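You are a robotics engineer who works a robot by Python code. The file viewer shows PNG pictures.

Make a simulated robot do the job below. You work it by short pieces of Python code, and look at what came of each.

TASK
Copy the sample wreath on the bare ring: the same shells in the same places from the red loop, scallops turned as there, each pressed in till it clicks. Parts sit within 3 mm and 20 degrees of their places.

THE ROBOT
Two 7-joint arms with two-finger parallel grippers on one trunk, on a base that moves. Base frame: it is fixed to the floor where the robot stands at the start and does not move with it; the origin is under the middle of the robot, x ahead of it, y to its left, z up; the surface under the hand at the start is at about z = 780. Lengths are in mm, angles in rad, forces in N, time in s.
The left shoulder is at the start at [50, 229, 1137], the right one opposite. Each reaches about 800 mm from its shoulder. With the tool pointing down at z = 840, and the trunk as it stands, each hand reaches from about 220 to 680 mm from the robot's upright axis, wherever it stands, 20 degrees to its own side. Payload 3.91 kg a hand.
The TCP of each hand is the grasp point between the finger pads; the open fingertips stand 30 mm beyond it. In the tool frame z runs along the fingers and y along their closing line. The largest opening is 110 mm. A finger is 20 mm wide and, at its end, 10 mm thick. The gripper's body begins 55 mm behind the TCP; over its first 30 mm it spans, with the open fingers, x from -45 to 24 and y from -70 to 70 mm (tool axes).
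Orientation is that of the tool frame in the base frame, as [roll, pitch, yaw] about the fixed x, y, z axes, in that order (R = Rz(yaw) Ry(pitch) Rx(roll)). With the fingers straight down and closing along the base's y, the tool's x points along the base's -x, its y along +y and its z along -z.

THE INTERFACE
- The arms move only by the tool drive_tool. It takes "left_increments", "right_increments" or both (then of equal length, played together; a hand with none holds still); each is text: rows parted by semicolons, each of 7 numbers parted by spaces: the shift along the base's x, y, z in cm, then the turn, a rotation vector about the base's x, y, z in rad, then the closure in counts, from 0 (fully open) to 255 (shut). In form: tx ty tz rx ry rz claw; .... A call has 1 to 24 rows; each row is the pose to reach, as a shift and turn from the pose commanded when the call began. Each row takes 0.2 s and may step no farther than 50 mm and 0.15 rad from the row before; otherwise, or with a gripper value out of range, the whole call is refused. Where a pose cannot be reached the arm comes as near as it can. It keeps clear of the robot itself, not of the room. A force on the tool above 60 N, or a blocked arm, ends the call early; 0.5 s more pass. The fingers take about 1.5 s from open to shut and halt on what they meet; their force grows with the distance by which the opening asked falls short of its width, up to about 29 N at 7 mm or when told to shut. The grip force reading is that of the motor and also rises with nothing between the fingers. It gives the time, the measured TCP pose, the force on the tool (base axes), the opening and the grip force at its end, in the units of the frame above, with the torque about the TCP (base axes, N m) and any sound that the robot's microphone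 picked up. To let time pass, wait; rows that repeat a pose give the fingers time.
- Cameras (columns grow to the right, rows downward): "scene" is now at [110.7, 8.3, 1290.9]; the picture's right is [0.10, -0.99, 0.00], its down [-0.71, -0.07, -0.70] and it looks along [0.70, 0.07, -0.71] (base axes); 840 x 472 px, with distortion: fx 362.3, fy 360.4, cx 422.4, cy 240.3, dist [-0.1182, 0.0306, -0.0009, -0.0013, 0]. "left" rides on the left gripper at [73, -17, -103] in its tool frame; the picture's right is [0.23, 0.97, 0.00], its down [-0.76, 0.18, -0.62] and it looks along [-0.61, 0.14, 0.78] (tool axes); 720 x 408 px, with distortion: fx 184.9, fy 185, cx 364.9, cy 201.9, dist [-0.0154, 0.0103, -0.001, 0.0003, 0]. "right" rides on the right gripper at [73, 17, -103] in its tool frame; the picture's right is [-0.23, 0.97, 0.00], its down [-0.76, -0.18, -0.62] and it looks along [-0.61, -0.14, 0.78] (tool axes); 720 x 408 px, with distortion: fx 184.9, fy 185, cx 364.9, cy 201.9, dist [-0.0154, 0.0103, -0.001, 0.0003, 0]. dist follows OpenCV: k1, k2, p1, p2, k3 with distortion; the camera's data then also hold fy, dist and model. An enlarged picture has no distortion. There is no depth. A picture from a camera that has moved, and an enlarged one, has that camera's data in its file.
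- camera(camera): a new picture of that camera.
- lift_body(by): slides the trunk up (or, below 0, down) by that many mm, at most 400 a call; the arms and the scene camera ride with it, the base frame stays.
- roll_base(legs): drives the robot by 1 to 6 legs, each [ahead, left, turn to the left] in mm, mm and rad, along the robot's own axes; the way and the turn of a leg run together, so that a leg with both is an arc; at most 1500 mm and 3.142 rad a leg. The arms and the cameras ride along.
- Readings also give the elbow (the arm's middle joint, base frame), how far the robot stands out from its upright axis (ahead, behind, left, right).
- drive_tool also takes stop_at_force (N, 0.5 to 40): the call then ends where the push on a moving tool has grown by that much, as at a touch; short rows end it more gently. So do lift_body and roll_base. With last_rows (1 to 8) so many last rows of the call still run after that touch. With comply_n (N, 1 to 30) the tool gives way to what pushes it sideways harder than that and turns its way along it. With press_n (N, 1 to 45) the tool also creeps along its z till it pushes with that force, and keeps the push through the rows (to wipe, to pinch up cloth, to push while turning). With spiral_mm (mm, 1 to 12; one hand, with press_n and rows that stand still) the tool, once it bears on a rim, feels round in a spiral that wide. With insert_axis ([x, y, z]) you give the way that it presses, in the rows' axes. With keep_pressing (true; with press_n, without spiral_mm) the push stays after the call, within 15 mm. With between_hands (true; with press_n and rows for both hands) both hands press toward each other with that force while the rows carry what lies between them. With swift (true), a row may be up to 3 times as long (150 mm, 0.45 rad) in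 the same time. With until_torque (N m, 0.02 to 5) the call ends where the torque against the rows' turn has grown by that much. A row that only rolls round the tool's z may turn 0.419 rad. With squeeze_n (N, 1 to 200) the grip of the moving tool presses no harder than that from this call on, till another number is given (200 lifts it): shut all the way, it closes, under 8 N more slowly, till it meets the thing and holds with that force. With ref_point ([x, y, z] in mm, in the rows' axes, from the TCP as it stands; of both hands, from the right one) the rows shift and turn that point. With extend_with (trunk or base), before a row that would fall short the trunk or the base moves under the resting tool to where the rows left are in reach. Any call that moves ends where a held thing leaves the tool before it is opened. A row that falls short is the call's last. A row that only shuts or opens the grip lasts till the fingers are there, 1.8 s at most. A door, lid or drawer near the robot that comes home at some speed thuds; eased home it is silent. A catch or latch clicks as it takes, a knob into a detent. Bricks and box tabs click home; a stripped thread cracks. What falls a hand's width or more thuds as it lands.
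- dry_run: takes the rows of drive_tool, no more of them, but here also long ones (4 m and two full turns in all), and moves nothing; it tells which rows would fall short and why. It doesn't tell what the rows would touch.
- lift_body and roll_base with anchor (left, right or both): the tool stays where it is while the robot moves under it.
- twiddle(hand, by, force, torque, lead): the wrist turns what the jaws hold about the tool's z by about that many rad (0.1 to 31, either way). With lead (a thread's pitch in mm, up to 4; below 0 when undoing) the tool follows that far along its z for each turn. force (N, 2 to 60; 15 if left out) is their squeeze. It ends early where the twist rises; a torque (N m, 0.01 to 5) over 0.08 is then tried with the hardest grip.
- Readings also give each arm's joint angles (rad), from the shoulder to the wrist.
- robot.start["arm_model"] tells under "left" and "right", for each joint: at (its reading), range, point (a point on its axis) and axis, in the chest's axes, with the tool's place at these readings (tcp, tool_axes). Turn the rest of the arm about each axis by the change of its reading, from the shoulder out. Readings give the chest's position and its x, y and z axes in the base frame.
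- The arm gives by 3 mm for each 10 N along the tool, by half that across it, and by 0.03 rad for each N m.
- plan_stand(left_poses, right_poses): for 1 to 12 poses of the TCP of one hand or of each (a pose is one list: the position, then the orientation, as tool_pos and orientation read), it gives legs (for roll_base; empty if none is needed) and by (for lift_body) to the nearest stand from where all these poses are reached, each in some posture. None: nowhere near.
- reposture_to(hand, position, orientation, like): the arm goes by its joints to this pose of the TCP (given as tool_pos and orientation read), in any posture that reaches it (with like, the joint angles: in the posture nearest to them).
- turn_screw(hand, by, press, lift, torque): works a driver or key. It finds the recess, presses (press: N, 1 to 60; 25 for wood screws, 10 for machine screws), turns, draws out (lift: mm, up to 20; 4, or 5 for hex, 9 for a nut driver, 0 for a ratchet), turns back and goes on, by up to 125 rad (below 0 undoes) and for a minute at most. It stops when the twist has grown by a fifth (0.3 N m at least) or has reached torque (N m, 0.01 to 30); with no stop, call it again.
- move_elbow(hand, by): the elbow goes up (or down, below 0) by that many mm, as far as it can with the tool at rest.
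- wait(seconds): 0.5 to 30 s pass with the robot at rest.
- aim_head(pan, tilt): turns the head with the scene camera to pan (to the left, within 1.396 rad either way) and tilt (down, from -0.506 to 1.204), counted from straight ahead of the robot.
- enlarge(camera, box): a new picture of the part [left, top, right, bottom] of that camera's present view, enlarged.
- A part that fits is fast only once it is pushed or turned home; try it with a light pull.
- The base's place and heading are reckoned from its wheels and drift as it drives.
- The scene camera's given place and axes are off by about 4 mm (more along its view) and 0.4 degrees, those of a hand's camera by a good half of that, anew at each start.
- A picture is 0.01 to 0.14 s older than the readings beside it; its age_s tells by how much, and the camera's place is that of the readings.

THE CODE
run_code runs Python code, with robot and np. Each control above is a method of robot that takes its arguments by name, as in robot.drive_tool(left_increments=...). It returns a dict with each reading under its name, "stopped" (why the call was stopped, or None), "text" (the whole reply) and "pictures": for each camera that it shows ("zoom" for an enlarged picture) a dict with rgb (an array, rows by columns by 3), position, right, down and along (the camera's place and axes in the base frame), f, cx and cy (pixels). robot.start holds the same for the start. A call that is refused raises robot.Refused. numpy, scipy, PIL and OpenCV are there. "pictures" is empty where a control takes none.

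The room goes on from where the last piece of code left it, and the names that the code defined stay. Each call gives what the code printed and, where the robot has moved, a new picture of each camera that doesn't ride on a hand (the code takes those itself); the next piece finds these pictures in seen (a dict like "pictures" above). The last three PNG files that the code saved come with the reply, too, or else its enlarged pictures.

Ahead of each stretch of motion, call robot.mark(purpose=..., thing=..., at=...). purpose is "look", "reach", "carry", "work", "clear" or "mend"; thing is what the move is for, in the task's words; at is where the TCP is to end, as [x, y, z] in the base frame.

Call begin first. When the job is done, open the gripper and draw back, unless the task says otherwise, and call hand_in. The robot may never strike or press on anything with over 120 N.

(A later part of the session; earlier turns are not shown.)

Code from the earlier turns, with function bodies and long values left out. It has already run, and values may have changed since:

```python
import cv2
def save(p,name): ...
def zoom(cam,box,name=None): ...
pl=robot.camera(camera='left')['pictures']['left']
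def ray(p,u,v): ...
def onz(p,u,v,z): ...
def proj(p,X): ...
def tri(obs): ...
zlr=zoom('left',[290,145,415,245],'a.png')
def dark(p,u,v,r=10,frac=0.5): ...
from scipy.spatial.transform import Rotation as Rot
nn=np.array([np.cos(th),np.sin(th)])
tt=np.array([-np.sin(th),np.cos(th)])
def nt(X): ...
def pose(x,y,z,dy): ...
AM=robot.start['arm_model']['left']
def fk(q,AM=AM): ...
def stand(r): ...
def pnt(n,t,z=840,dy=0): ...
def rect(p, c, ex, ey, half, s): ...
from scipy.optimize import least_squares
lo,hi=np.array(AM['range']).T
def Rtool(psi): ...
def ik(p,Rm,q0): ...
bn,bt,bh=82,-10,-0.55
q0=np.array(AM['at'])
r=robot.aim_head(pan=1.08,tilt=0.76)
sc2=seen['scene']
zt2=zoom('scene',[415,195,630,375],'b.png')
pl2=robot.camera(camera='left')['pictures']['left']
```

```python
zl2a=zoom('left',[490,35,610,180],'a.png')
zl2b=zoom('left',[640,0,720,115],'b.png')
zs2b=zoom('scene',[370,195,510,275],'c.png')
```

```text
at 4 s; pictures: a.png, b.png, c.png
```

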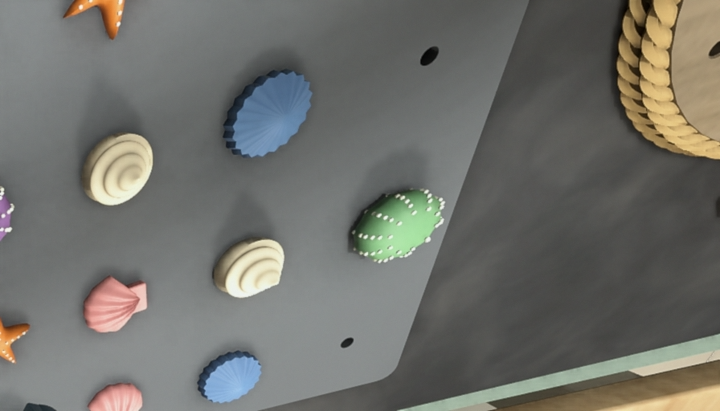

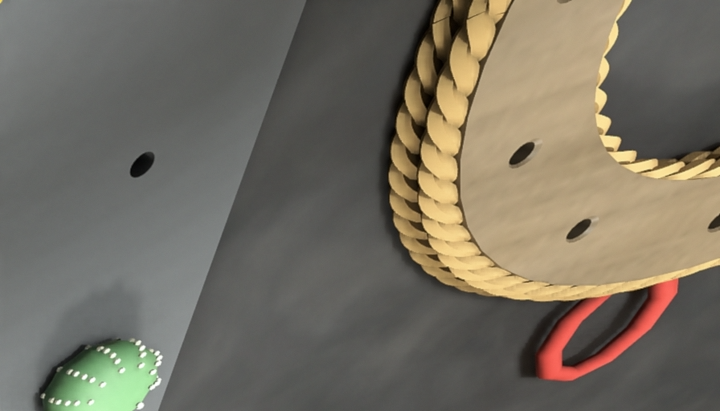

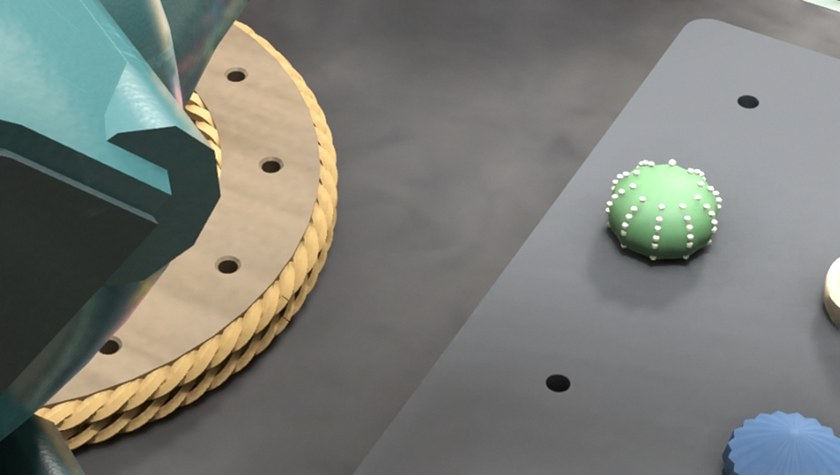

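```python
print('h0',tri([(zl2a,*dark(zl2a,347,343)),(zs2b,*dark(zs2b,748,101,r=16))]))
print('h1',tri([(zl2a,*dark(zl2a,429,56,r=15)),(zs2b,*dark(zs2b,558,383,r=18))]))
print('r2',tri([(zl2b,*dark(zl2b,522,153,r=20)),(zs2b,*dark(zs2b,271,165,r=16))]))
print('r1',tri([(zl2b,*dark(zl2b,579,229,r=20)),(zs2b,*dark(zs2b,236,75,r=16))]))
for z in (800,805,810,815):
    a=onz(zs2b,*dark(zs2b,748,101,r=16),z);b=onz(zs2b,*dark(zs2b,558,383,r=18),z)
    c=onz(zl2a,*dark(zl2a,347,343),z);d=onz(zl2a,*dark(zl2a,429,56,r=15),z)
    print(z,np.round(a,1),np.round(b,1),np.linalg.norm(a-b).round(1),np.round(c,1),np.round(d,1),np.linalg.norm(c-d).round(1))
N3=np.r_[nn,0];T3=np.r_[tt,0]
save(rect(zt2,[630,-135,815],-T3,N3,170,3),'a.png')
```

```text
h0 (array([790.70572147, -50.8749158 , 805.7163563 ]), [1.25, 1.25])
h1 (array([636.18187194,  -5.1418906 , 804.92719321]), [0.54, 0.54])
r2 (array([712.08552721, 108.43435911, 808.54752721]), [0.78, 0.78])
r1 (array([758.17351812, 133.73774796, 808.35746422]), [0.99, 0.99])
800 [799.9 -50.7 800. ] [641.6  -4.5 800. ] 165.0 [794.6 -48.4 800. ] [638.2  -2.1 800. ] 163.2
805 [793.6 -50.5 805. ] [636.8  -4.9 805. ] 163.3 [789.7 -51.4 805. ] [635.6  -5.7 805. ] 160.8
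810 [787.2 -50.4 810. ] [632.   -5.2 810. ] 161.6 [784.9 -54.3 810. ] [633.1  -9.3 810. ] 158.3
815 [780.8 -50.3 815. ] [627.2  -5.6 815. ] 159.9 [780.  -57.2 815. ] [630.5 -12.9 815. ] 155.9
at 4 s; pictures: a.png
```

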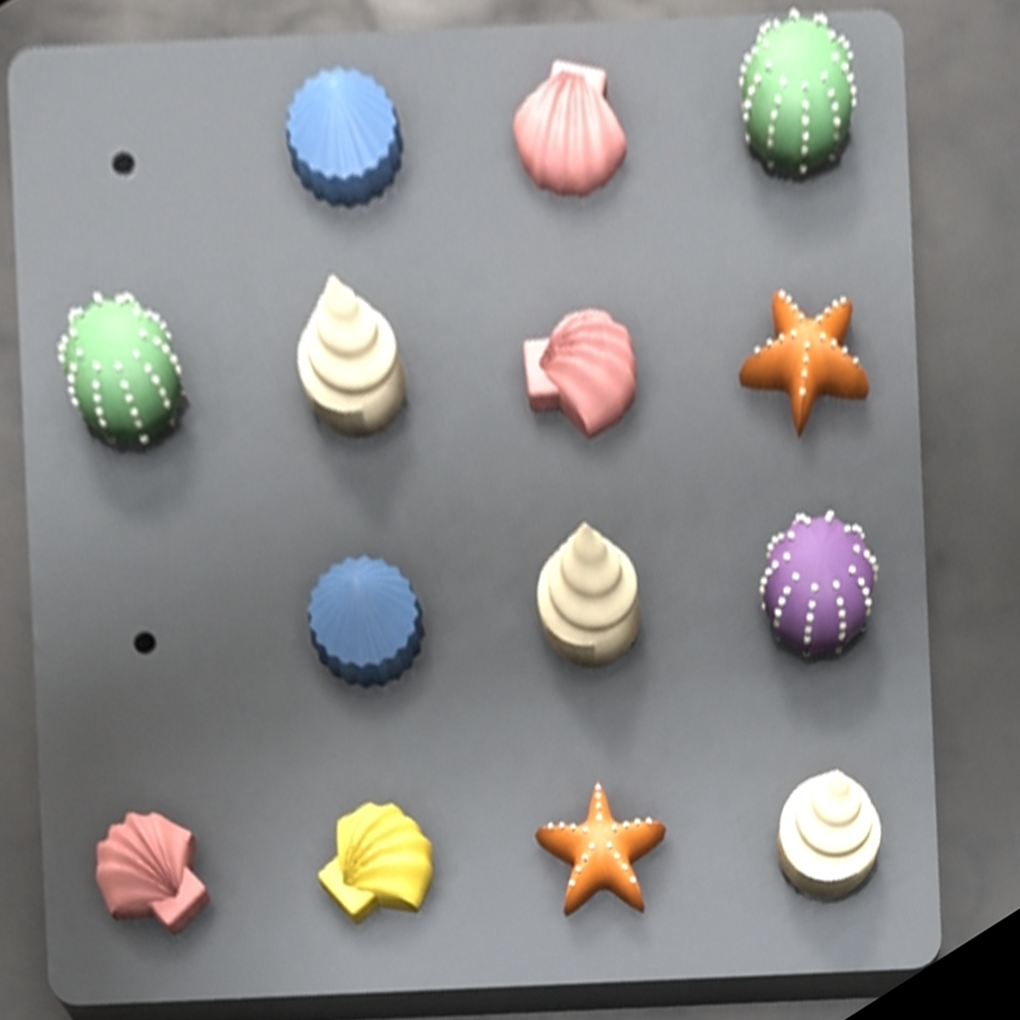

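```python
th=np.radians(-16.5); nn=np.array([np.cos(th),np.sin(th)]); tt=np.array([-np.sin(th),np.cos(th)]);N3=np.r_[nn,0];T3=np.r_[tt,0]
H1=np.array([635.6,-5.7,805.])
def grid(i,j): return H1+N3*80*(i-1)-T3*76*j
G=dict(p3=(0,0),y=(0,1),s2=(0,2),c3=(0,3),h1=(1,0),b2=(1,1),c2=(1,2),u=(1,3),g1=(2,0),c1=(2,1),p2=(2,2),s1=(2,3),h0=(3,0),b1=(3,1),p1=(3,2),g2=(3,3))
last=r
def cur(r=None):
    r=r or last
    return np.array(r['left_tool_pos'],float),Rot.from_euler('xyz',r['left_orientation']).as_matrix()
def psi_of(Rm):
    a=np.degrees(np.arctan2(-Rm[1,0],-Rm[0,0])-th);return (a+60)%360-60
def cnt(w): return int(round(255*(1-w/110)))
claw=0
def brief(r):
    p,Rm=cur(r)
    print('t',r['time_s'],'pos',p,'psi %.1f'%psi_of(Rm),'tilt',np.round(Rm[:2,2],4),'F',r['left_wrist_force'],'M',r['left_moment'],'w',r['left_grip_width'],'gf',r['left_finger_force'],'stopped',r['stopped'])
    for ln in r['text'].split('\n'):
        if not ln.startswith(('time_s','left_','right_','trunk travel','robot x','stands out','chest','head pan')): print('  >',ln)
def send(rows,**kw):
    global last,claw
    s='; '.join(' '.join(['%.4f'%(x/10) for x in w[:3]]+['%.5f'%x for x in w[3:6]]+['%d'%round(w[6])]) for w in rows)
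    last=robot.drive_tool(left_increments=s,**kw);claw=int(round(rows[-1][6]));brief(last);return last
def prof(n):
    v=np.minimum(np.minimum(np.arange(n)+.6,n-np.arange(n)-.4),2.5);return np.cumsum(v)/v.sum()
def rows_to(P,psi,c=None,via=None,step=35,n=None,level=True,rot=(0,1)):
    p0,R0=cur();c=claw if c is None else c
    pts=np.array([p0]+list(via or [])+[P],float)
    for _ in range(4 if via else 0):   # round the corners
        q=[pts[0]]
        for a,b in zip(pts[:-1],pts[1:]):
            l=np.linalg.norm(b-a);f=min(.25,12/max(l,1e-6));q+=[a+f*(b-a),b-f*(b-a)]
        pts=np.array(q+[pts[-1]])
    s=np.r_[0,np.cumsum(np.linalg.norm(np.diff(pts,axis=0),axis=1))]+np.arange(len(pts))*1e-9
    dpsi=np.radians(psi-psi_of(R0))
    tilt=Rot.from_matrix(Rtool(np.radians(psi_of(R0))+th)@R0.T).as_rotvec()*(1 if level else 0)
    def fr(u): return np.clip((u-rot[0])/(rot[1]-rot[0]),0,1)
    if n is None:
        for n in range(2,25):
            u=np.r_[0,prof(n)]
            if np.diff(u).max()*s[-1]<=step and np.diff(fr(u)).max()*abs(dpsi)<=.147: break
    rows=[]
    for u in prof(n):
        p=np.array([np.interp(u*s[-1],s,pts[:,i]) for i in range(3)])
        rv=(Rot.from_rotvec([0,0,dpsi*fr(u)])*Rot.from_rotvec(tilt*u)).as_rotvec()
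        rows.append(np.r_[p-p0,rv,claw+(c-claw)*min(1,u*1.6)])
    return rows
def go(P,psi,c=None,via=None,step=35,n=None,level=True,rot=(0,1),**kw): return send(rows_to(P,psi,c,via,step,n,level,rot),**kw)
views=[dict(pose=cur(),pics=[zl2a,zl2b],full=pl2)]
tgt=grid(0,0)+[0,0,85]
robot.mark(purpose="reach",thing="pink scallop",at=[float(x) for x in grid(0,0)+[0,0,32]])
p0,_=cur()
go(p0+(tgt-p0)*0.6,65,c=cnt(70))
pl3=robot.camera(camera='left')['pictures']['left'];save(pl3,'a.png')
print(last['left_joint angles'],last['left_elbow'],last['chest position'],list(last['pictures']))
```

```text
t 7.5 pos [ 545.8 -106.3  947.7] psi 65.0 tilt [ 0.004  -0.0009] F [0.4, 0.0, 0.1] M [-0.03, 0.0, -0.03] w 69.5 gf 0.1 stopped None
  > left joints allow a turn about the tool's z of: [2.269, -3.491]
[1.428, 1.283, -1.408, 2.136, -1.595, 1.613, -0.606] [561.7, 193.0, 1121.4] [69.1, -37.2, 1137.4] []
at 8 s; pictures: scene, a.png
```

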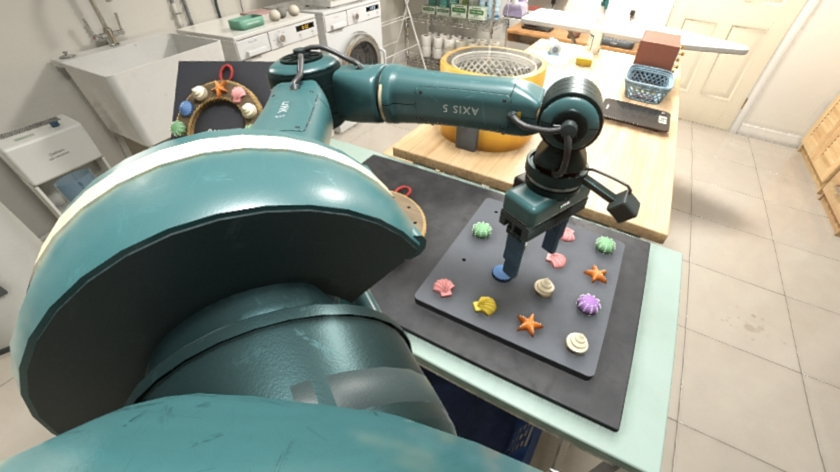

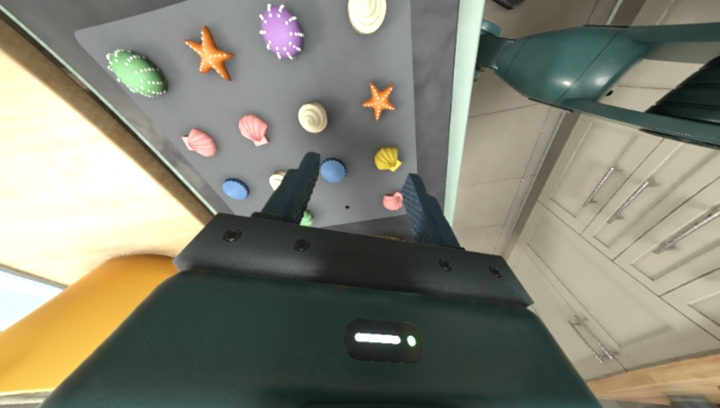

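```python
def full(cam='left'): return robot.camera(camera=cam)['pictures'][cam]
def shot(pf,X,half=30,cam='left',up=0):
    X=np.array(X,float)
    c=np.array([X+half*np.array([np.cos(a),np.sin(a),0])+[0,0,h] for a in np.linspace(0,6.28,12) for h in (0,up)])
    if ((c-pf['position'])@pf['along']).min()<10: return None
    uv=proj(pf,c);H,W=pf['rgb'].shape[:2]
    u=proj(pf,X)[0]
    if not(3<u[0]<W-3 and 3<u[1]<H-3): return None
    b=[max(0,int(uv[:,0].min())),max(0,int(uv[:,1].min())),min(W,int(uv[:,0].max())+1),min(H,int(uv[:,1].max())+1)]
    return zoom(cam,b)
def top(p,X,half=30,s=5,rad=18,label=None):
    im=rect(p,X,-T3,N3,half,s).copy();c=int(half*s)
    cv2.drawMarker(im,(c,c),(0,255,255),cv2.MARKER_CROSS,12,1)
    if rad: cv2.circle(im,(c,c),int(rad*s),(0,255,255),1,cv2.LINE_AA)
    if label: cv2.putText(im,str(label),(3,15),0,.5,(255,255,255),1)
    return im
def tile(ims,cols):
    h,w=ims[0].shape[:2];ims=list(ims)+[np.zeros((h,w,3),np.uint8)]*(-len(ims)%cols)
    return np.vstack([np.hstack(ims[i:i+cols]) for i in range(0,len(ims),cols)])
V3={k:shot(pl3,grid(*G[k]),30,up=10) for k in G}
order=['h0','b1','p1','g2','g1','c1','p2','s1','h1','b2','c2','u','p3','y','s2','c3']
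save(tile([top(V3[k] or pl3,grid(*G[k]),label=k) for k in order],4),'a.png')
zf3=zoom('left',[280,135,450,230],'b.png');r3=last
sc3=seen['scene']
VS={k:shot(sc3,grid(*G[k]),30,cam='scene',up=10) for k in G}
save(tile([top(zt2,grid(*G[k]),label=k) for k in order],4),'c.png')
```

```text
at 8 s; pictures: a.png, b.png, c.png
```

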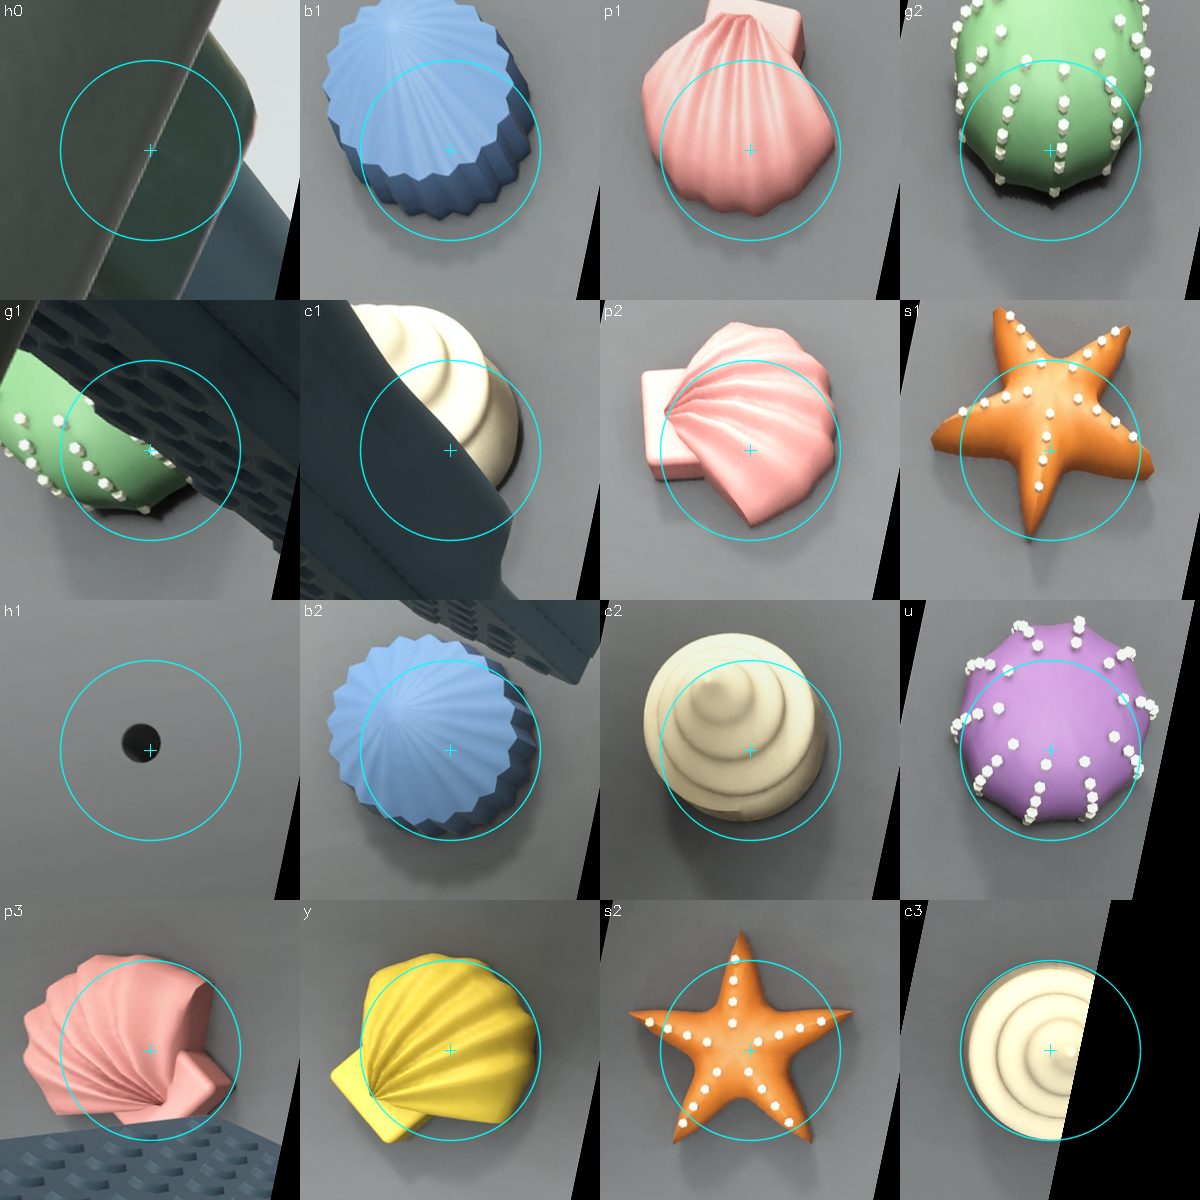

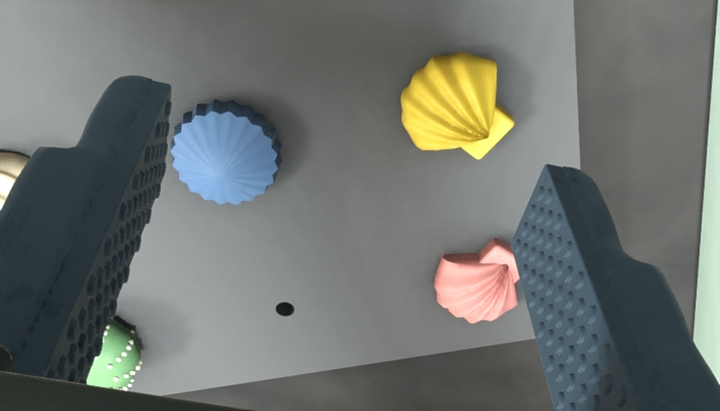

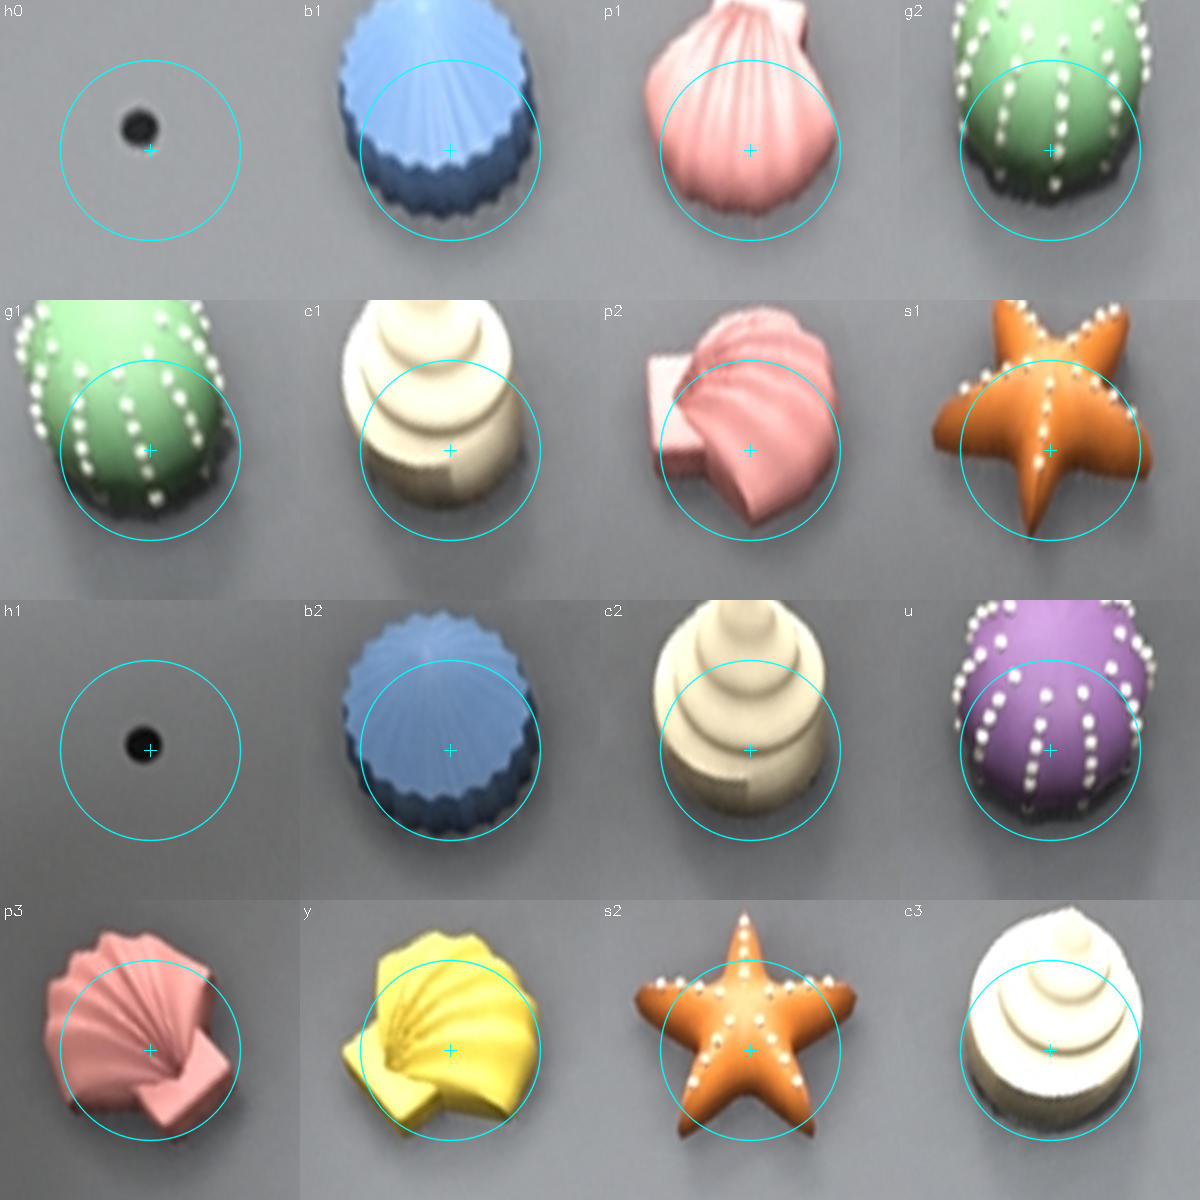

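```python
go(grid(0,0)+[0,0,75],128,c=cnt(52))
pl4=full();save(pl4,'a.png');r4=last
V4={k:shot(pl4,grid(*G[k]),30,up=10) for k in G}
save(tile([top(V4[k] or pl4,grid(*G[k]),label=k) for k in order],4),'b.png')
zf4=zoom('left',[290,110,440,215],'c.png')
print(last['left_joint angles'],last['left_elbow'],last['chest position'])
```

```text
t 9.9 pos [560.6  17.6 878.1] psi 128.2 tilt [-0.0037 -0.0058] F [-0.8, -0.4, 0.5] M [0.02, -0.01, -0.01] w 52.2 gf 0.0 stopped None
  > left joints allow a turn about the tool's z of: [3.142, -2.793]
code9:16: RuntimeWarning: overflow encountered in cast
  m=proj(p,X.reshape(-1,3)).reshape(n,n,2).astype(np.float32)
[1.213, 1.705, -1.503, 2.239, -1.71, 1.311, 0.201] [490.8, 298.3, 1146.4] [69.2, -37.3, 1137.5]
at 10 s; pictures: scene, a.png, b.png, c.png
```

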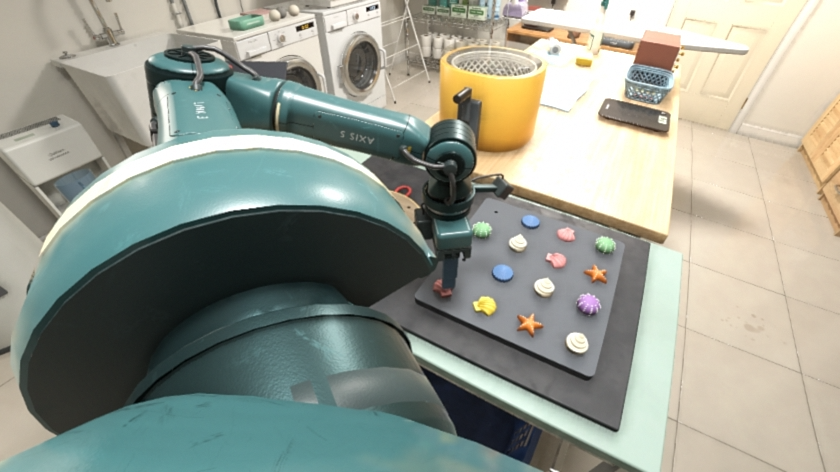

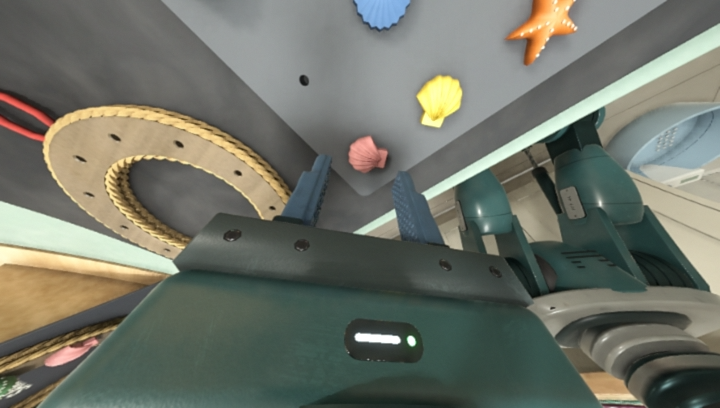

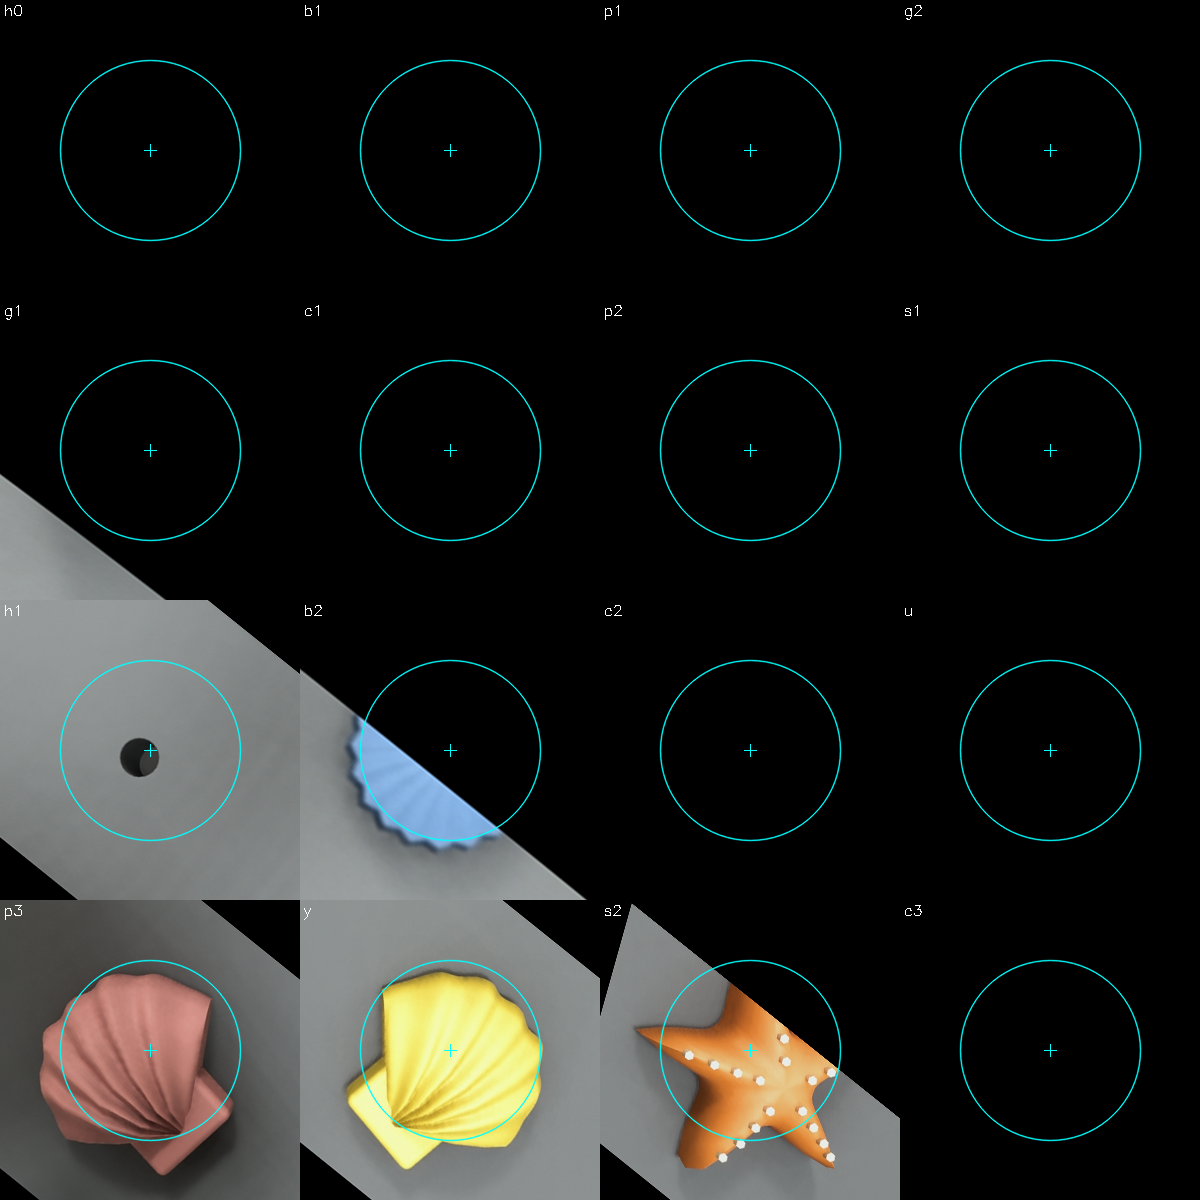

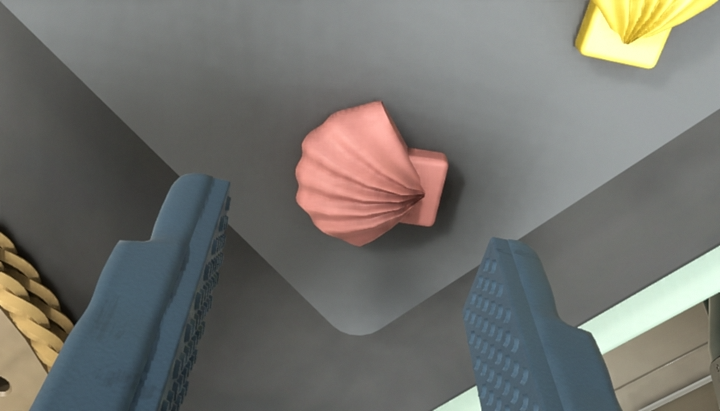

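```python
import warnings;warnings.filterwarnings('ignore')
for z_,r_ in ((zf3,r3),(zf4,r4)):
    p,Rm=cur(r_);w=r_['left_grip_width']
    print(np.round(Rm.T@(z_['position']-p),2),np.round(Rm.T@z_['right'],4),np.round(Rm.T@z_['along'],4))
    print(np.round(proj(z_,[p+Rm@np.array([x,s*w/2,30]) for s in (-1,1) for x in (10,-10)]),1).tolist())
zr4=zoom('left',[35,95,300,260],'a.png')
zf4l=zoom('left',[300,145,345,200]);zf4r=zoom('left',[380,160,430,215])
ims=[]
for z_ in (zf4l,zf4r):
    im=z_['rgb'].copy();im=np.clip(im*1.8,0,255).astype(np.uint8)
    for s in (-1,1):
        uv=proj(z_,[p+Rm@np.array([x,s*w/2,z]) for x,z in ((10,0),(10,30),(-10,30),(-10,0))])
        cv2.polylines(im,[np.int32(uv*16)],False,(255,255,0),1,cv2.LINE_AA,4)
    ims.append(im)
save(np.vstack(ims),'b.png')
zs4=zoom('scene',[425,255,475,305],'c.png')
print(np.round(proj(zs4,[p+Rm@np.array([x,s*(w/2+10),30]) for s in (-1,1) for x in (10,-10)]),1).tolist())
```

```text
[  72.85  -18.   -104.28] [ 2.280e-01  9.736e-01 -5.000e-04] [-0.606   0.1423  0.7826]
[[189.6, 73.3], [179.8, 168.1], [551.1, 151.5], [515.0, 234.7]]
[  72.71  -17.47 -103.31] [2.253e-01 9.743e-01 8.000e-04] [-0.6059  0.1394  0.7832]
[[244.9, 172.8], [232.7, 259.5], [497.9, 226.9], [467.2, 305.6]]
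[[390.7, 9.6], [282.7, 20.9], [472.2, 315.2], [354.6, 328.7]]
at 10 s; pictures: a.png, b.png, c.png
```

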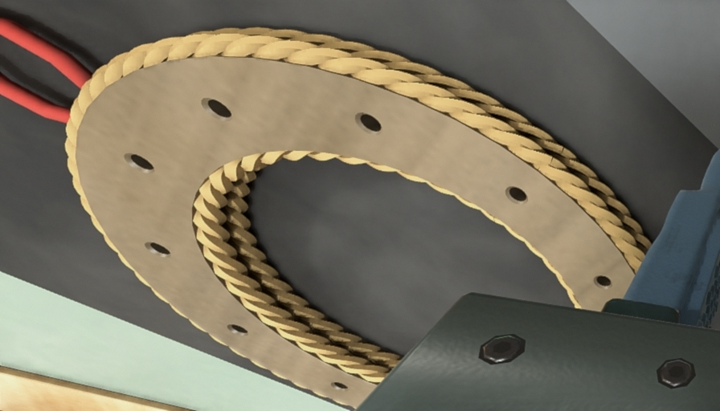

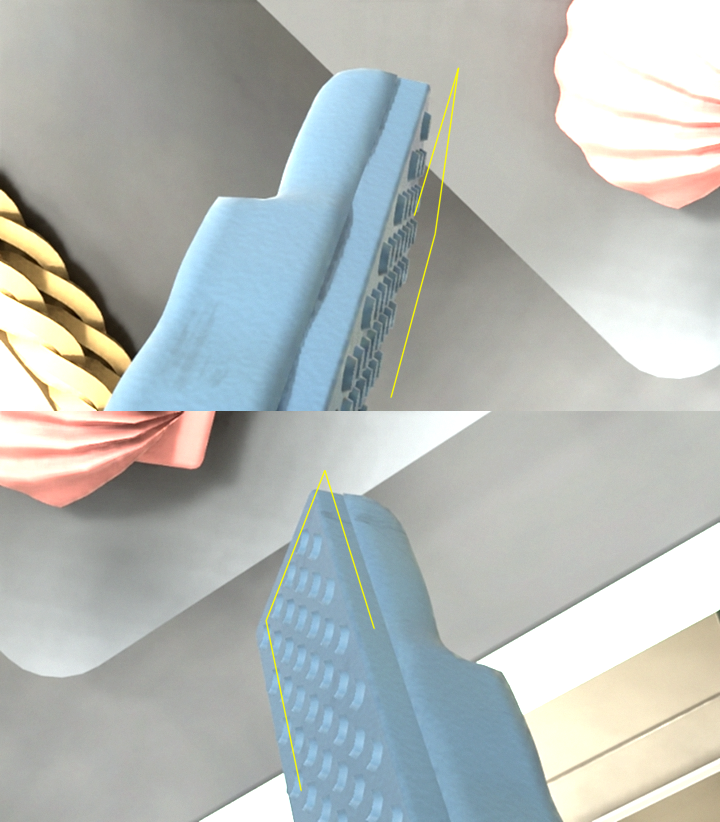

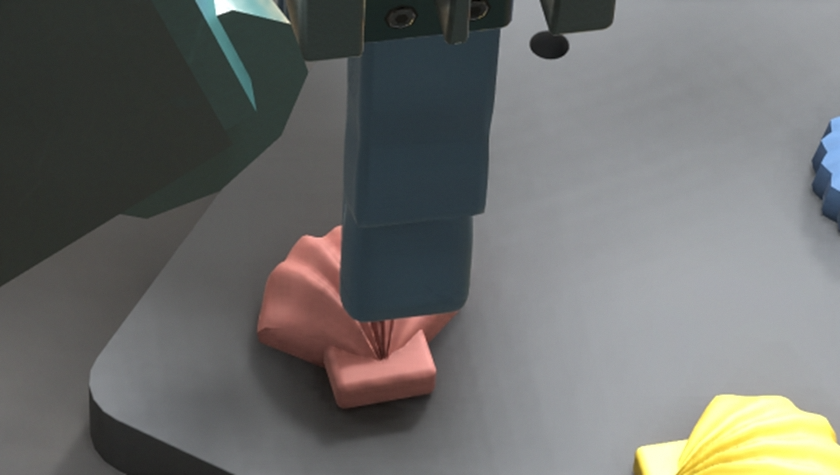

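```python
def fkw(r_):
    Cx=np.array(r_['chest axes']).T;a,b,_,_=fk(r_['left_joint angles']);return Cx@a+r_['chest position'],Cx@b
def camR(p): 
    M=np.array([p['right'],p['down'],p['along']]).T;u,_,v=np.linalg.svd(M);return u@v
allv=[(robot.start,pl),(r,pl2),(r3,pl3),(r4,pl4)]
for r_,p_ in allv:
    a,A=cur(r_);b,B=fkw(r_)
    print('cam in tool(read)',np.round(A.T@(p_['position']-a),2),np.round(Rot.from_matrix(A.T@camR(p_)).as_rotvec(),4),' in fk',np.round(B.T@(p_['position']-b),2),np.round(Rot.from_matrix(B.T@camR(p_)).as_rotvec(),4),'read-fk',np.round(a-b,2))
for i in range(3):
    q=full();print(q['position'],q['along'])
print(zf4['position'],pl4['position'])
print(robot.camera(camera='left')['text'])
```

```text
cam in tool(read) [  74.19  -16.6  -103.02] [-0.5697 -0.4517  1.2871]  in fk [  72.77  -16.03 -103.03] [-0.5681 -0.4509  1.2871] read-fk [ 1.27  0.51 -0.11]
cam in tool(read) [  72.54  -13.94 -102.68] [-0.5654 -0.4484  1.2868]  in fk [  73.15  -14.55 -103.53] [-0.5661 -0.4487  1.2873] read-fk [-0.81  0.01  0.89]
cam in tool(read) [  72.85  -18.   -104.28] [-0.567  -0.4489  1.287 ]  in fk [  72.67  -17.36 -103.97] [-0.5679 -0.449   1.2857] read-fk [-0.41  0.68 -0.26]
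cam in tool(read) [  72.71  -17.47 -103.31] [-0.565  -0.4504  1.2893]  in fk [  71.7   -18.04 -103.1 ] [-0.566  -0.4506  1.2882] read-fk [ 0.03  1.18 -0.15]
[604.1 -42.9 981.6] [-0.3565  0.5069 -0.7848]
[604.1 -42.9 981.6] [-0.3565  0.5069 -0.7848]
[604.1 -42.9 981.6] [-0.3565  0.5069 -0.7848]
[604.1 -42.9 981.6] [604.1 -42.9 981.6]
taken
at 10 s; pictures: none, as the robot has not moved
```

```python
def nrm(p,u,v):
    o,d=ray(p,u,v);d=np.linalg.solve(np.array([p['right'],p['down'],p['along']]).T,d);return d[:2]/d[2]
def from_tile(p,k,u,v):
    X=grid(*G[k])-T3*((u%300)-150)/5+N3*(150-(v%300))/5
    return nrm(p,*proj(p,X)[0])
def dots(p,k):
    im=rect(p,grid(*G[k]),-T3,N3,30,5).astype(int)
    m=((im[...,2]>185)&(im[...,0]>200)).astype(np.uint8)
    n,l,st,c=cv2.connectedComponentsWithStats(m);return np.array([c[i] for i in range(1,n) if st[i,4]>15])
def near(D,uv): 
    uv=np.array(uv)%300;return D[np.argmin(np.linalg.norm(D-uv,axis=1))]
obs=[] # view,name,xy,sigma
d3=dots(V3['s2'],'s2');d4=dots(V4['s2'],'s2')
pairs=[((649,1022),(689,1055)),((687,1035),(738,1072)),((707,1042),(760,1080)),((732,1023),(786,1061)),((758,1041),(812,1080)),((748,1072),(802,1111)),((789,1122),(830,1157)),((717,1072),(770,1111)),((683,1123),(723,1157))]
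for i,(a,b) in enumerate(pairs):
    obs+=[(1,'d%d'%i,from_tile(V3['s2'],'s2',*near(d3,a)),.001),(2,'d%d'%i,from_tile(V4['s2'],'s2',*near(d4,b)),.001)]
obs+=[(0,'h1',nrm(zl2a,*dark(zl2a,429,56,r=15)),.0007),(0,'h0',nrm(zl2a,*dark(zl2a,347,343)),.0007)]
for vi,V in ((1,V3),(2,V4)):
    im=dict(rgb=rect(V['h1'],grid(1,0),-T3,N3,30,5));obs.append((vi,'h1',from_tile(V['h1'],'h1',*dark(im,142,150,r=40,frac=.35)),.0007))
obs+=[(1,'up',from_tile(V3['p3'],'p3',166,1104),.002),(2,'up',from_tile(V4['p3'],'p3',182,1133),.002),(1,'uy',from_tile(V3['y'],'y',371,1098),.002),(2,'uy',from_tile(V4['y'],'y',394,1126),.002)]
obs+=[(0,'r2',nrm(zl2b,*dark(zl2b,522,153,r=20)),.002),(0,'r1',nrm(zl2b,*dark(zl2b,579,229,r=20)),.002)]
for k,uv in {0:(141,162),1:(219,108),2:(370,122),3:(517,194),4:(603,281),11:(159,248),10:(238,328)}.items():
    obs.append((2,'r%d'%k,nrm(zr4,*dark(zr4,*uv,r=17)),.002))
M0=np.array([73,-17,-103.]);RM0=Rot.from_rotvec([-0.5668,-0.4499,1.2874]).as_matrix()
def avgpose(r_,p_):
    a,A=cur(r_);b,B=fkw(r_);Cc=camR(p_)@RM0.T;c=p_['position']-Cc@M0
    return (a+b+c)/3,Rot.from_matrix([A,B,Cc]).mean().as_matrix()
VP=[avgpose(r,pl2),avgpose(r3,pl3),avgpose(r4,pl4)]
fobs=[(52.2,-1,1,nrm(zf4l,430,85),.001),(52.2,1,1,nrm(zf4r,311,490-411),.001),(52.2,1,-1,nrm(zf4r,257,634-411),.002),(69.5,-1,1,nrm(zf3,171,84),.0015),(69.5,1,1,nrm(zf3,545,164),.0015),(69.5,1,-1,nrm(zf3,512,241),.003),(109.9,-1,1,nrm(zlr,115,11),.002),(109.9,1,1,nrm(zlr,688,134),.002),(109.9,1,-1,nrm(zlr,648,207),.003),(109.9,-1,-1,nrm(zlr,115,104),.004)]
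def unit(xy): v=np.r_[xy,1];return v/np.linalg.norm(v)
def BA():
    names=sorted({o[1] for o in obs if o[1][0]!='r'})
    x0=np.r_[np.zeros(6),10,.6,684,203,808,100,th,805,np.zeros(6*len(VP)),np.concatenate([grid(*G[n]) if n in G else [560,-60,815] for n in names])]
    def un(x):
        pts={n:x[14+6*len(VP)+3*i:][:3] for i,n in enumerate(names)}
        for k in range(12): pts['r%d'%k]=np.array([x[8]+x[11]*np.cos(x[12]-k*np.pi/6),x[9]+x[11]*np.sin(x[12]-k*np.pi/6),x[10]])
        return M0+x[:3],Rot.from_rotvec(x[3:6]).as_matrix()@RM0,pts
    def f(x):
        M,RM,pts=un(x);res=[x[:3]/2,x[3:6]/.004,[(x[6]-10)/1,(x[7]-.6)/.6]];cams=[]
        for i,(a,A) in enumerate(VP):
            e=x[14+6*i:][:6];res+=[e[:3]/.6,e[3:]/.0015];A=Rot.from_rotvec(e[3:]).as_matrix()@A;cams.append((a+e[:3]+A@M,A@RM))
        for n in names:
            if n in G: res.append([(pts[n][2]-x[13])/.05])
        for vi,n,xy,s in obs:
            d=cams[vi][1].T@(pts[n]-cams[vi][0]);res.append((d/np.linalg.norm(d)-unit(xy))/s)
        for w,sy,sx,xy,s in fobs:
            d=RM.T@(np.array([sx*x[6],sy*(w/2+x[7]),30])-M);res.append((d/np.linalg.norm(d)-unit(xy))/s)
        return np.concatenate(res)
    s=least_squares(f,x0,x_scale='jac');sd=np.sqrt(np.diag(np.linalg.pinv(s.jac.T@s.jac)))
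    print('chi2',2*s.cost,len(s.fun)-len(x0));print(np.round(s.x[:14],4));print(np.round(sd[:14],4))
    return s.x,un(s.x)
np.set_printoptions(suppress=True,linewidth=150)
xb,(M1,RM1,pts)=BA()
print(np.round(xb[14:32].reshape(-1,6),4))
for n,v in pts.items(): print(n,np.round(v,1))
```

```text
chi2 8.352261410189838 92
[  0.6466   0.621    1.4957  -0.0022   0.0018  -0.0014   9.4722   0.6992 684.8211 204.6509 809.4025 100.6442  -0.2835 805.3587]
[ 0.6176  0.3827  0.663   0.0021  0.0026  0.0021  0.1465  0.1883  4.6915 13.9934  9.2548  5.6362  0.0039  1.6939]
[[-0.0402  0.0231  0.0073  0.0001  0.      0.0001]
 [-0.2365  0.2421  0.0928  0.0003  0.0002  0.0002]
 [ 0.2768 -0.2653 -0.1    -0.0002  0.      0.    ]]
d0 [ 523.8 -113.9  816. ]
d1 [ 519.3 -120.6  818.4]
d2 [ 517.  -123.9  818.9]
d3 [ 519.  -129.5  818.9]
d4 [ 514.4 -133.1  818.9]
d5 [ 509.5 -129.8  818.9]
d6 [ 498.1 -133.9  816.1]
d7 [ 511.1 -124.1  818.9]
d8 [ 503.7 -114.6  816. ]
h0 [787.4 -51.2 805.4]
h1 [633.7  -5.8 805.4]
up [543.7  10.1 812.6]
uy [529.5 -43.3 813. ]
r0 [781.4 176.5 809.4]
r1 [754.4 132.  809.4]
r2 [708.7 106.9 809.4]
r3 [656.7 108.  809.4]
r4 [612.1 135.  809.4]
r5 [587.1 180.7 809.4]
r6 [588.2 232.8 809.4]
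r7 [615.2 277.3 809.4]
r8 [660.9 302.4 809.4]
r9 [713.  301.3 809.4]
r10 [757.5 274.3 809.4]
r11 [782.6 228.6 809.4]
at 10 s; pictures: none, as the robot has not moved
```

```python
def cal(p,pose):
    a,A=pose;q=dict(p);q['position']=a+A@M1;Cc=A@RM1;q['right'],q['down'],q['along']=Cc.T;return q
def axes(psi): A=Rtool(np.radians(psi)+th);return A[:,0],A[:,1]
def ttop(p,X,psi,half=30,s=10,rad=(18,),label=None):
    ex,ey=axes(psi)   # picture: right = tool y, up = tool x
    im=rect(p,X,ey,ex,half,s).copy();c=int(half*s)
    for k in range(-int(half),int(half)+1):
        l=8 if k%5==0 else 3
        cv2.line(im,(c+k*s,c-l),(c+k*s,c+l),(0,255,255),1);cv2.line(im,(c-l,c+k*s),(c+l,c+k*s),(0,255,255),1)
    for q in rad: cv2.circle(im,(c,c),int(q*s),(0,255,255),1,cv2.LINE_AA)
    if label: cv2.putText(im,str(label),(3,15),0,.5,(255,255,255),1)
    return im
P4=VP[2];print(P4[0])
c4=cal(V4['p3'],P4)
X=np.r_[P4[0][:2],805.4]
save(tile([ttop(c4,X,128.2,label='805.4'),ttop(c4,X+[0,0,7.5],128.2,label='812.9')],2),'a.png')
```

```text
[560.78450669  17.36240892 878.22068179]
at 10 s; pictures: a.png
```

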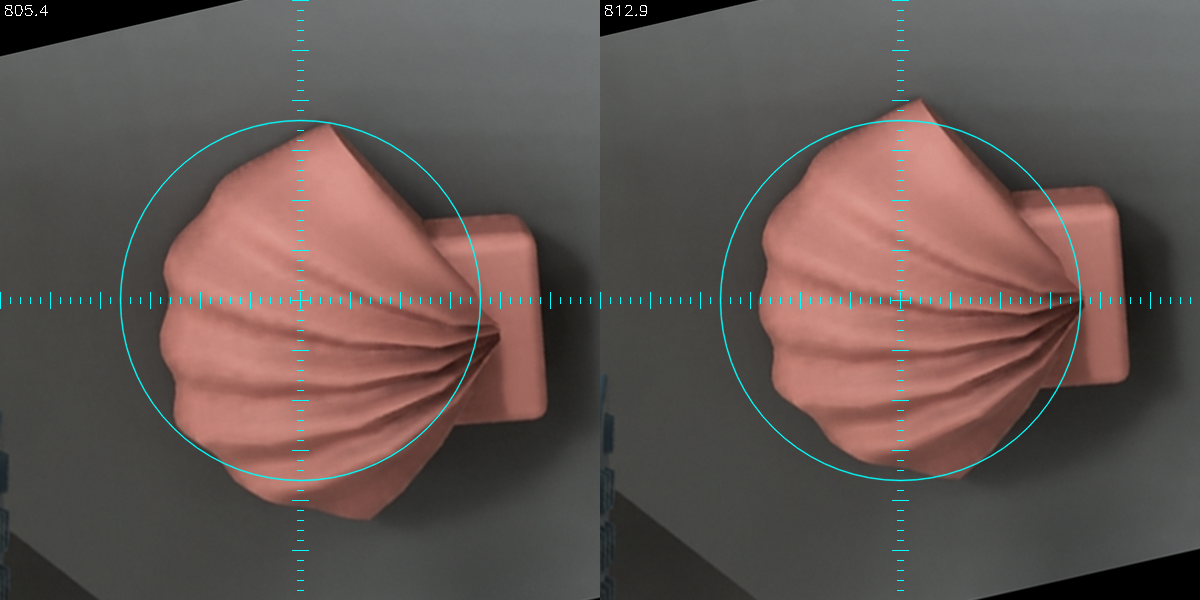

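```python
def rd(r_): return np.array(r_['left_tool_pos'],float),Rot.from_euler('xyz',r_['left_orientation']).as_matrix()
EST=P4
def cur(r_=None): return EST if r_ is None else rd(r_)
CMD=None;LOG=[]
def brief(r_):
    p,Rm=EST
    print('t',r_['time_s'],'pos',np.round(p,1),'psi %.1f'%psi_of(Rm),'tilt',np.round(Rm[:2,2],4),'F',r_['left_wrist_force'],'M',r_['left_moment'],'w',r_['left_grip_width'],'gf',r_['left_finger_force'],'stopped',r_['stopped'])
    for ln in r_['text'].split('\n'):
        if not ln.startswith(('time_s','left_','right_','trunk travel','robot x','stands out','chest','head pan','left joints allow')): print('  >',ln)
def send(rows,**kw):
    global last,claw,EST,PF
    s='; '.join(' '.join(['%.4f'%(x/10) for x in w[:3]]+['%.5f'%x for x in w[3:6]]+['%d'%round(w[6])]) for w in rows)
    want=EST[0]+rows[-1][:3]
    last=robot.drive_tool(left_increments=s,**kw);claw=int(round(rows[-1][6]))
    pf=full();EST=avgpose(last,pf);PF=cal(pf,EST);LOG.append((rows,kw,last,EST))
    brief(last);print('    rows',len(rows),'off by',np.round(EST[0]-want,1));return last
def look(X,half=30,up=10):
    z=shot(PF,X,half,up=up);return cal(z,EST) if z else None
ex,ey=axes(128.2);Xp=np.r_[P4[0][:2],805.4]-0.7*ex+4.2*ey;print(Xp)
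go(Xp+[0,0,31.3],132.6,via=[Xp+[0,0,55]],step=12,stop_at_force=4)
c5=look(Xp,35);X=np.r_[EST[0][:2],805.4]
save(tile([ttop(c5,X,psi_of(EST[1]),label='805.4'),ttop(c5,X+[0,0,7.5],psi_of(EST[1]),label='812.9')],2),'a.png')
zoom('scene',[420,265,470,310],'b.png')
```

```text
[556.62332716  16.45986534 805.4       ]
t 12.2 pos [555.   16.  837.6] psi 132.6 tilt [0.0017 0.0047] F [0.2, 0.3, 1.3] M [-0.02, 0.02, -0.01] w 52.2 gf 0.2 stopped None
    rows 6 off by [-1.6 -0.5  0.9]
at 12 s; pictures: scene, a.png, b.png
```

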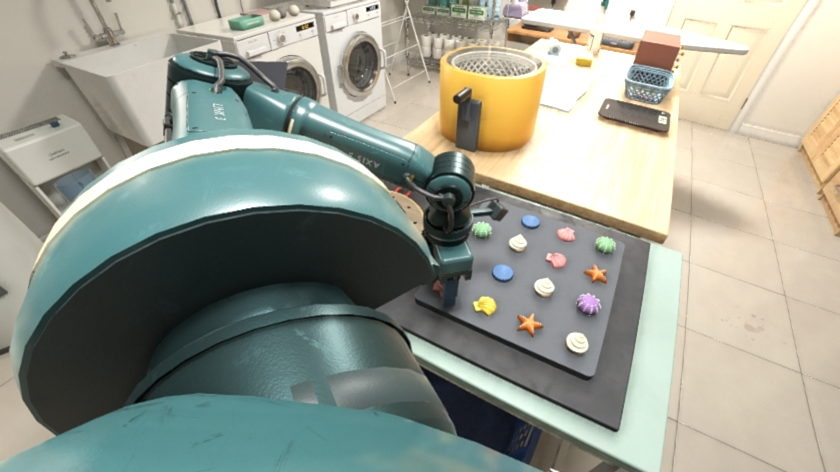

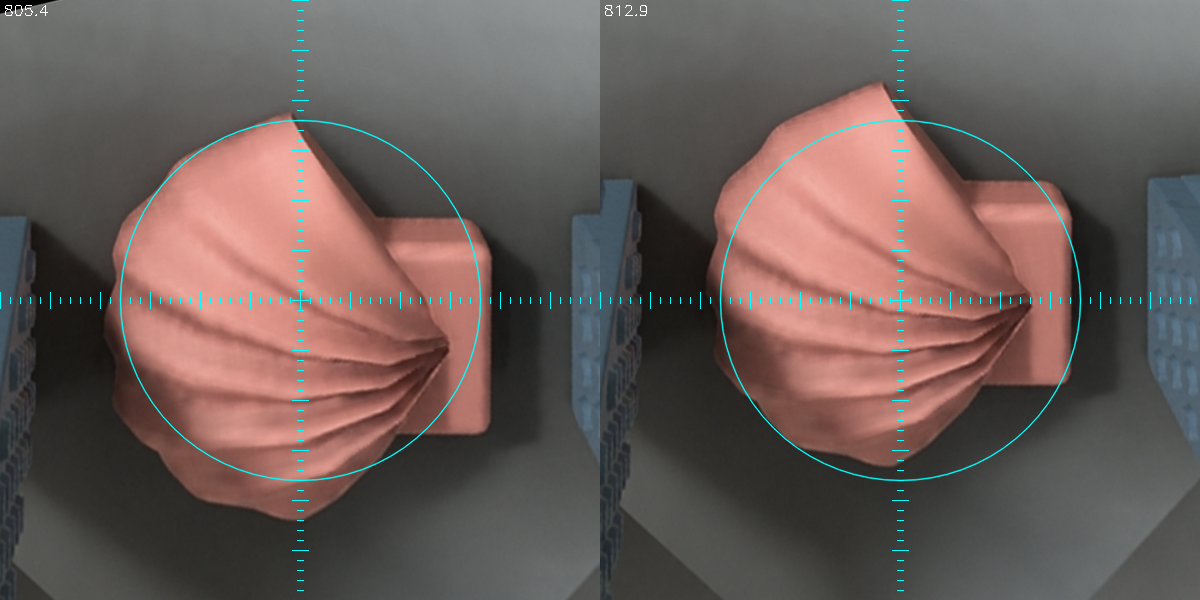

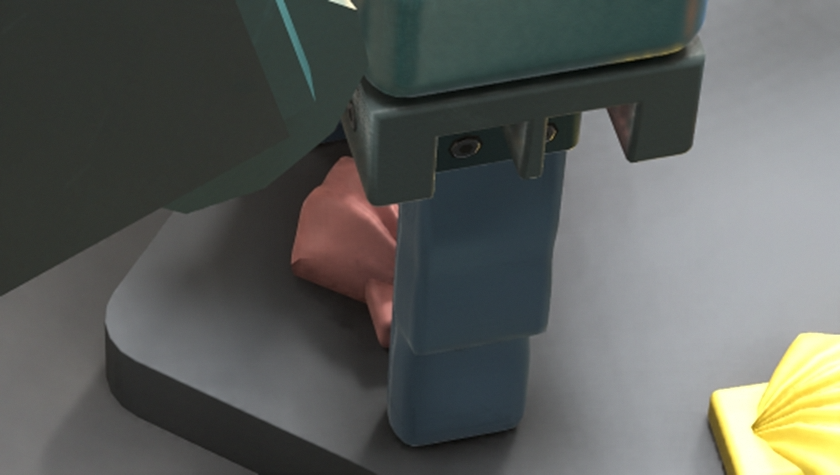

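```python
ex,ey=axes(132.6);d=-0.9*ey-0.2*ex+[0,0,-0.4]
send([np.r_[d,0,0,0,160],np.r_[d,0,0,0,255]])
def inhand(label=None,dz=(-32,-24.5)):
    a,A=EST;X=a-A[:,2]*dz[0];c=look(X,35)
    return c,[ttop(c,a-A[:,2]*z,psi_of(A),label='%s %s'%(label,z)) for z in dz]
cg,im1=inhand('grip');Eg=EST
robot.mark(purpose="carry",thing="pink scallop",at=[float(x) for x in pts['r8']+[0,0,32]])
go(EST[0]+[0,0,42],psi_of(EST[1]),step=14,level=False)
cl,im2=inhand('lift')
save(tile(im1+im2,2),'a.png');save(PF,'b.png');zoom('scene',[420,255,480,305],'c.png')
```

```text
t 12.8 pos [555.8  15.8 837.6] psi 132.6 tilt [0.0015 0.0035] F [-0.6, 0.0, 0.4] M [0.01, 0.03, 0.02] w 35.2 gf 28.7 stopped None
    rows 2 off by [ 0.1 -0.7  0.4]
t 14.4 pos [555.6  16.4 878.9] psi 132.6 tilt [0.0011 0.0034] F [0.2, -0.3, -0.2] M [-0.03, 0.01, 0.01] w 35.2 gf 29.0 stopped None
    rows 6 off by [-0.2  0.6 -0.7]
at 14 s; pictures: scene, a.png, b.png, c.png
```

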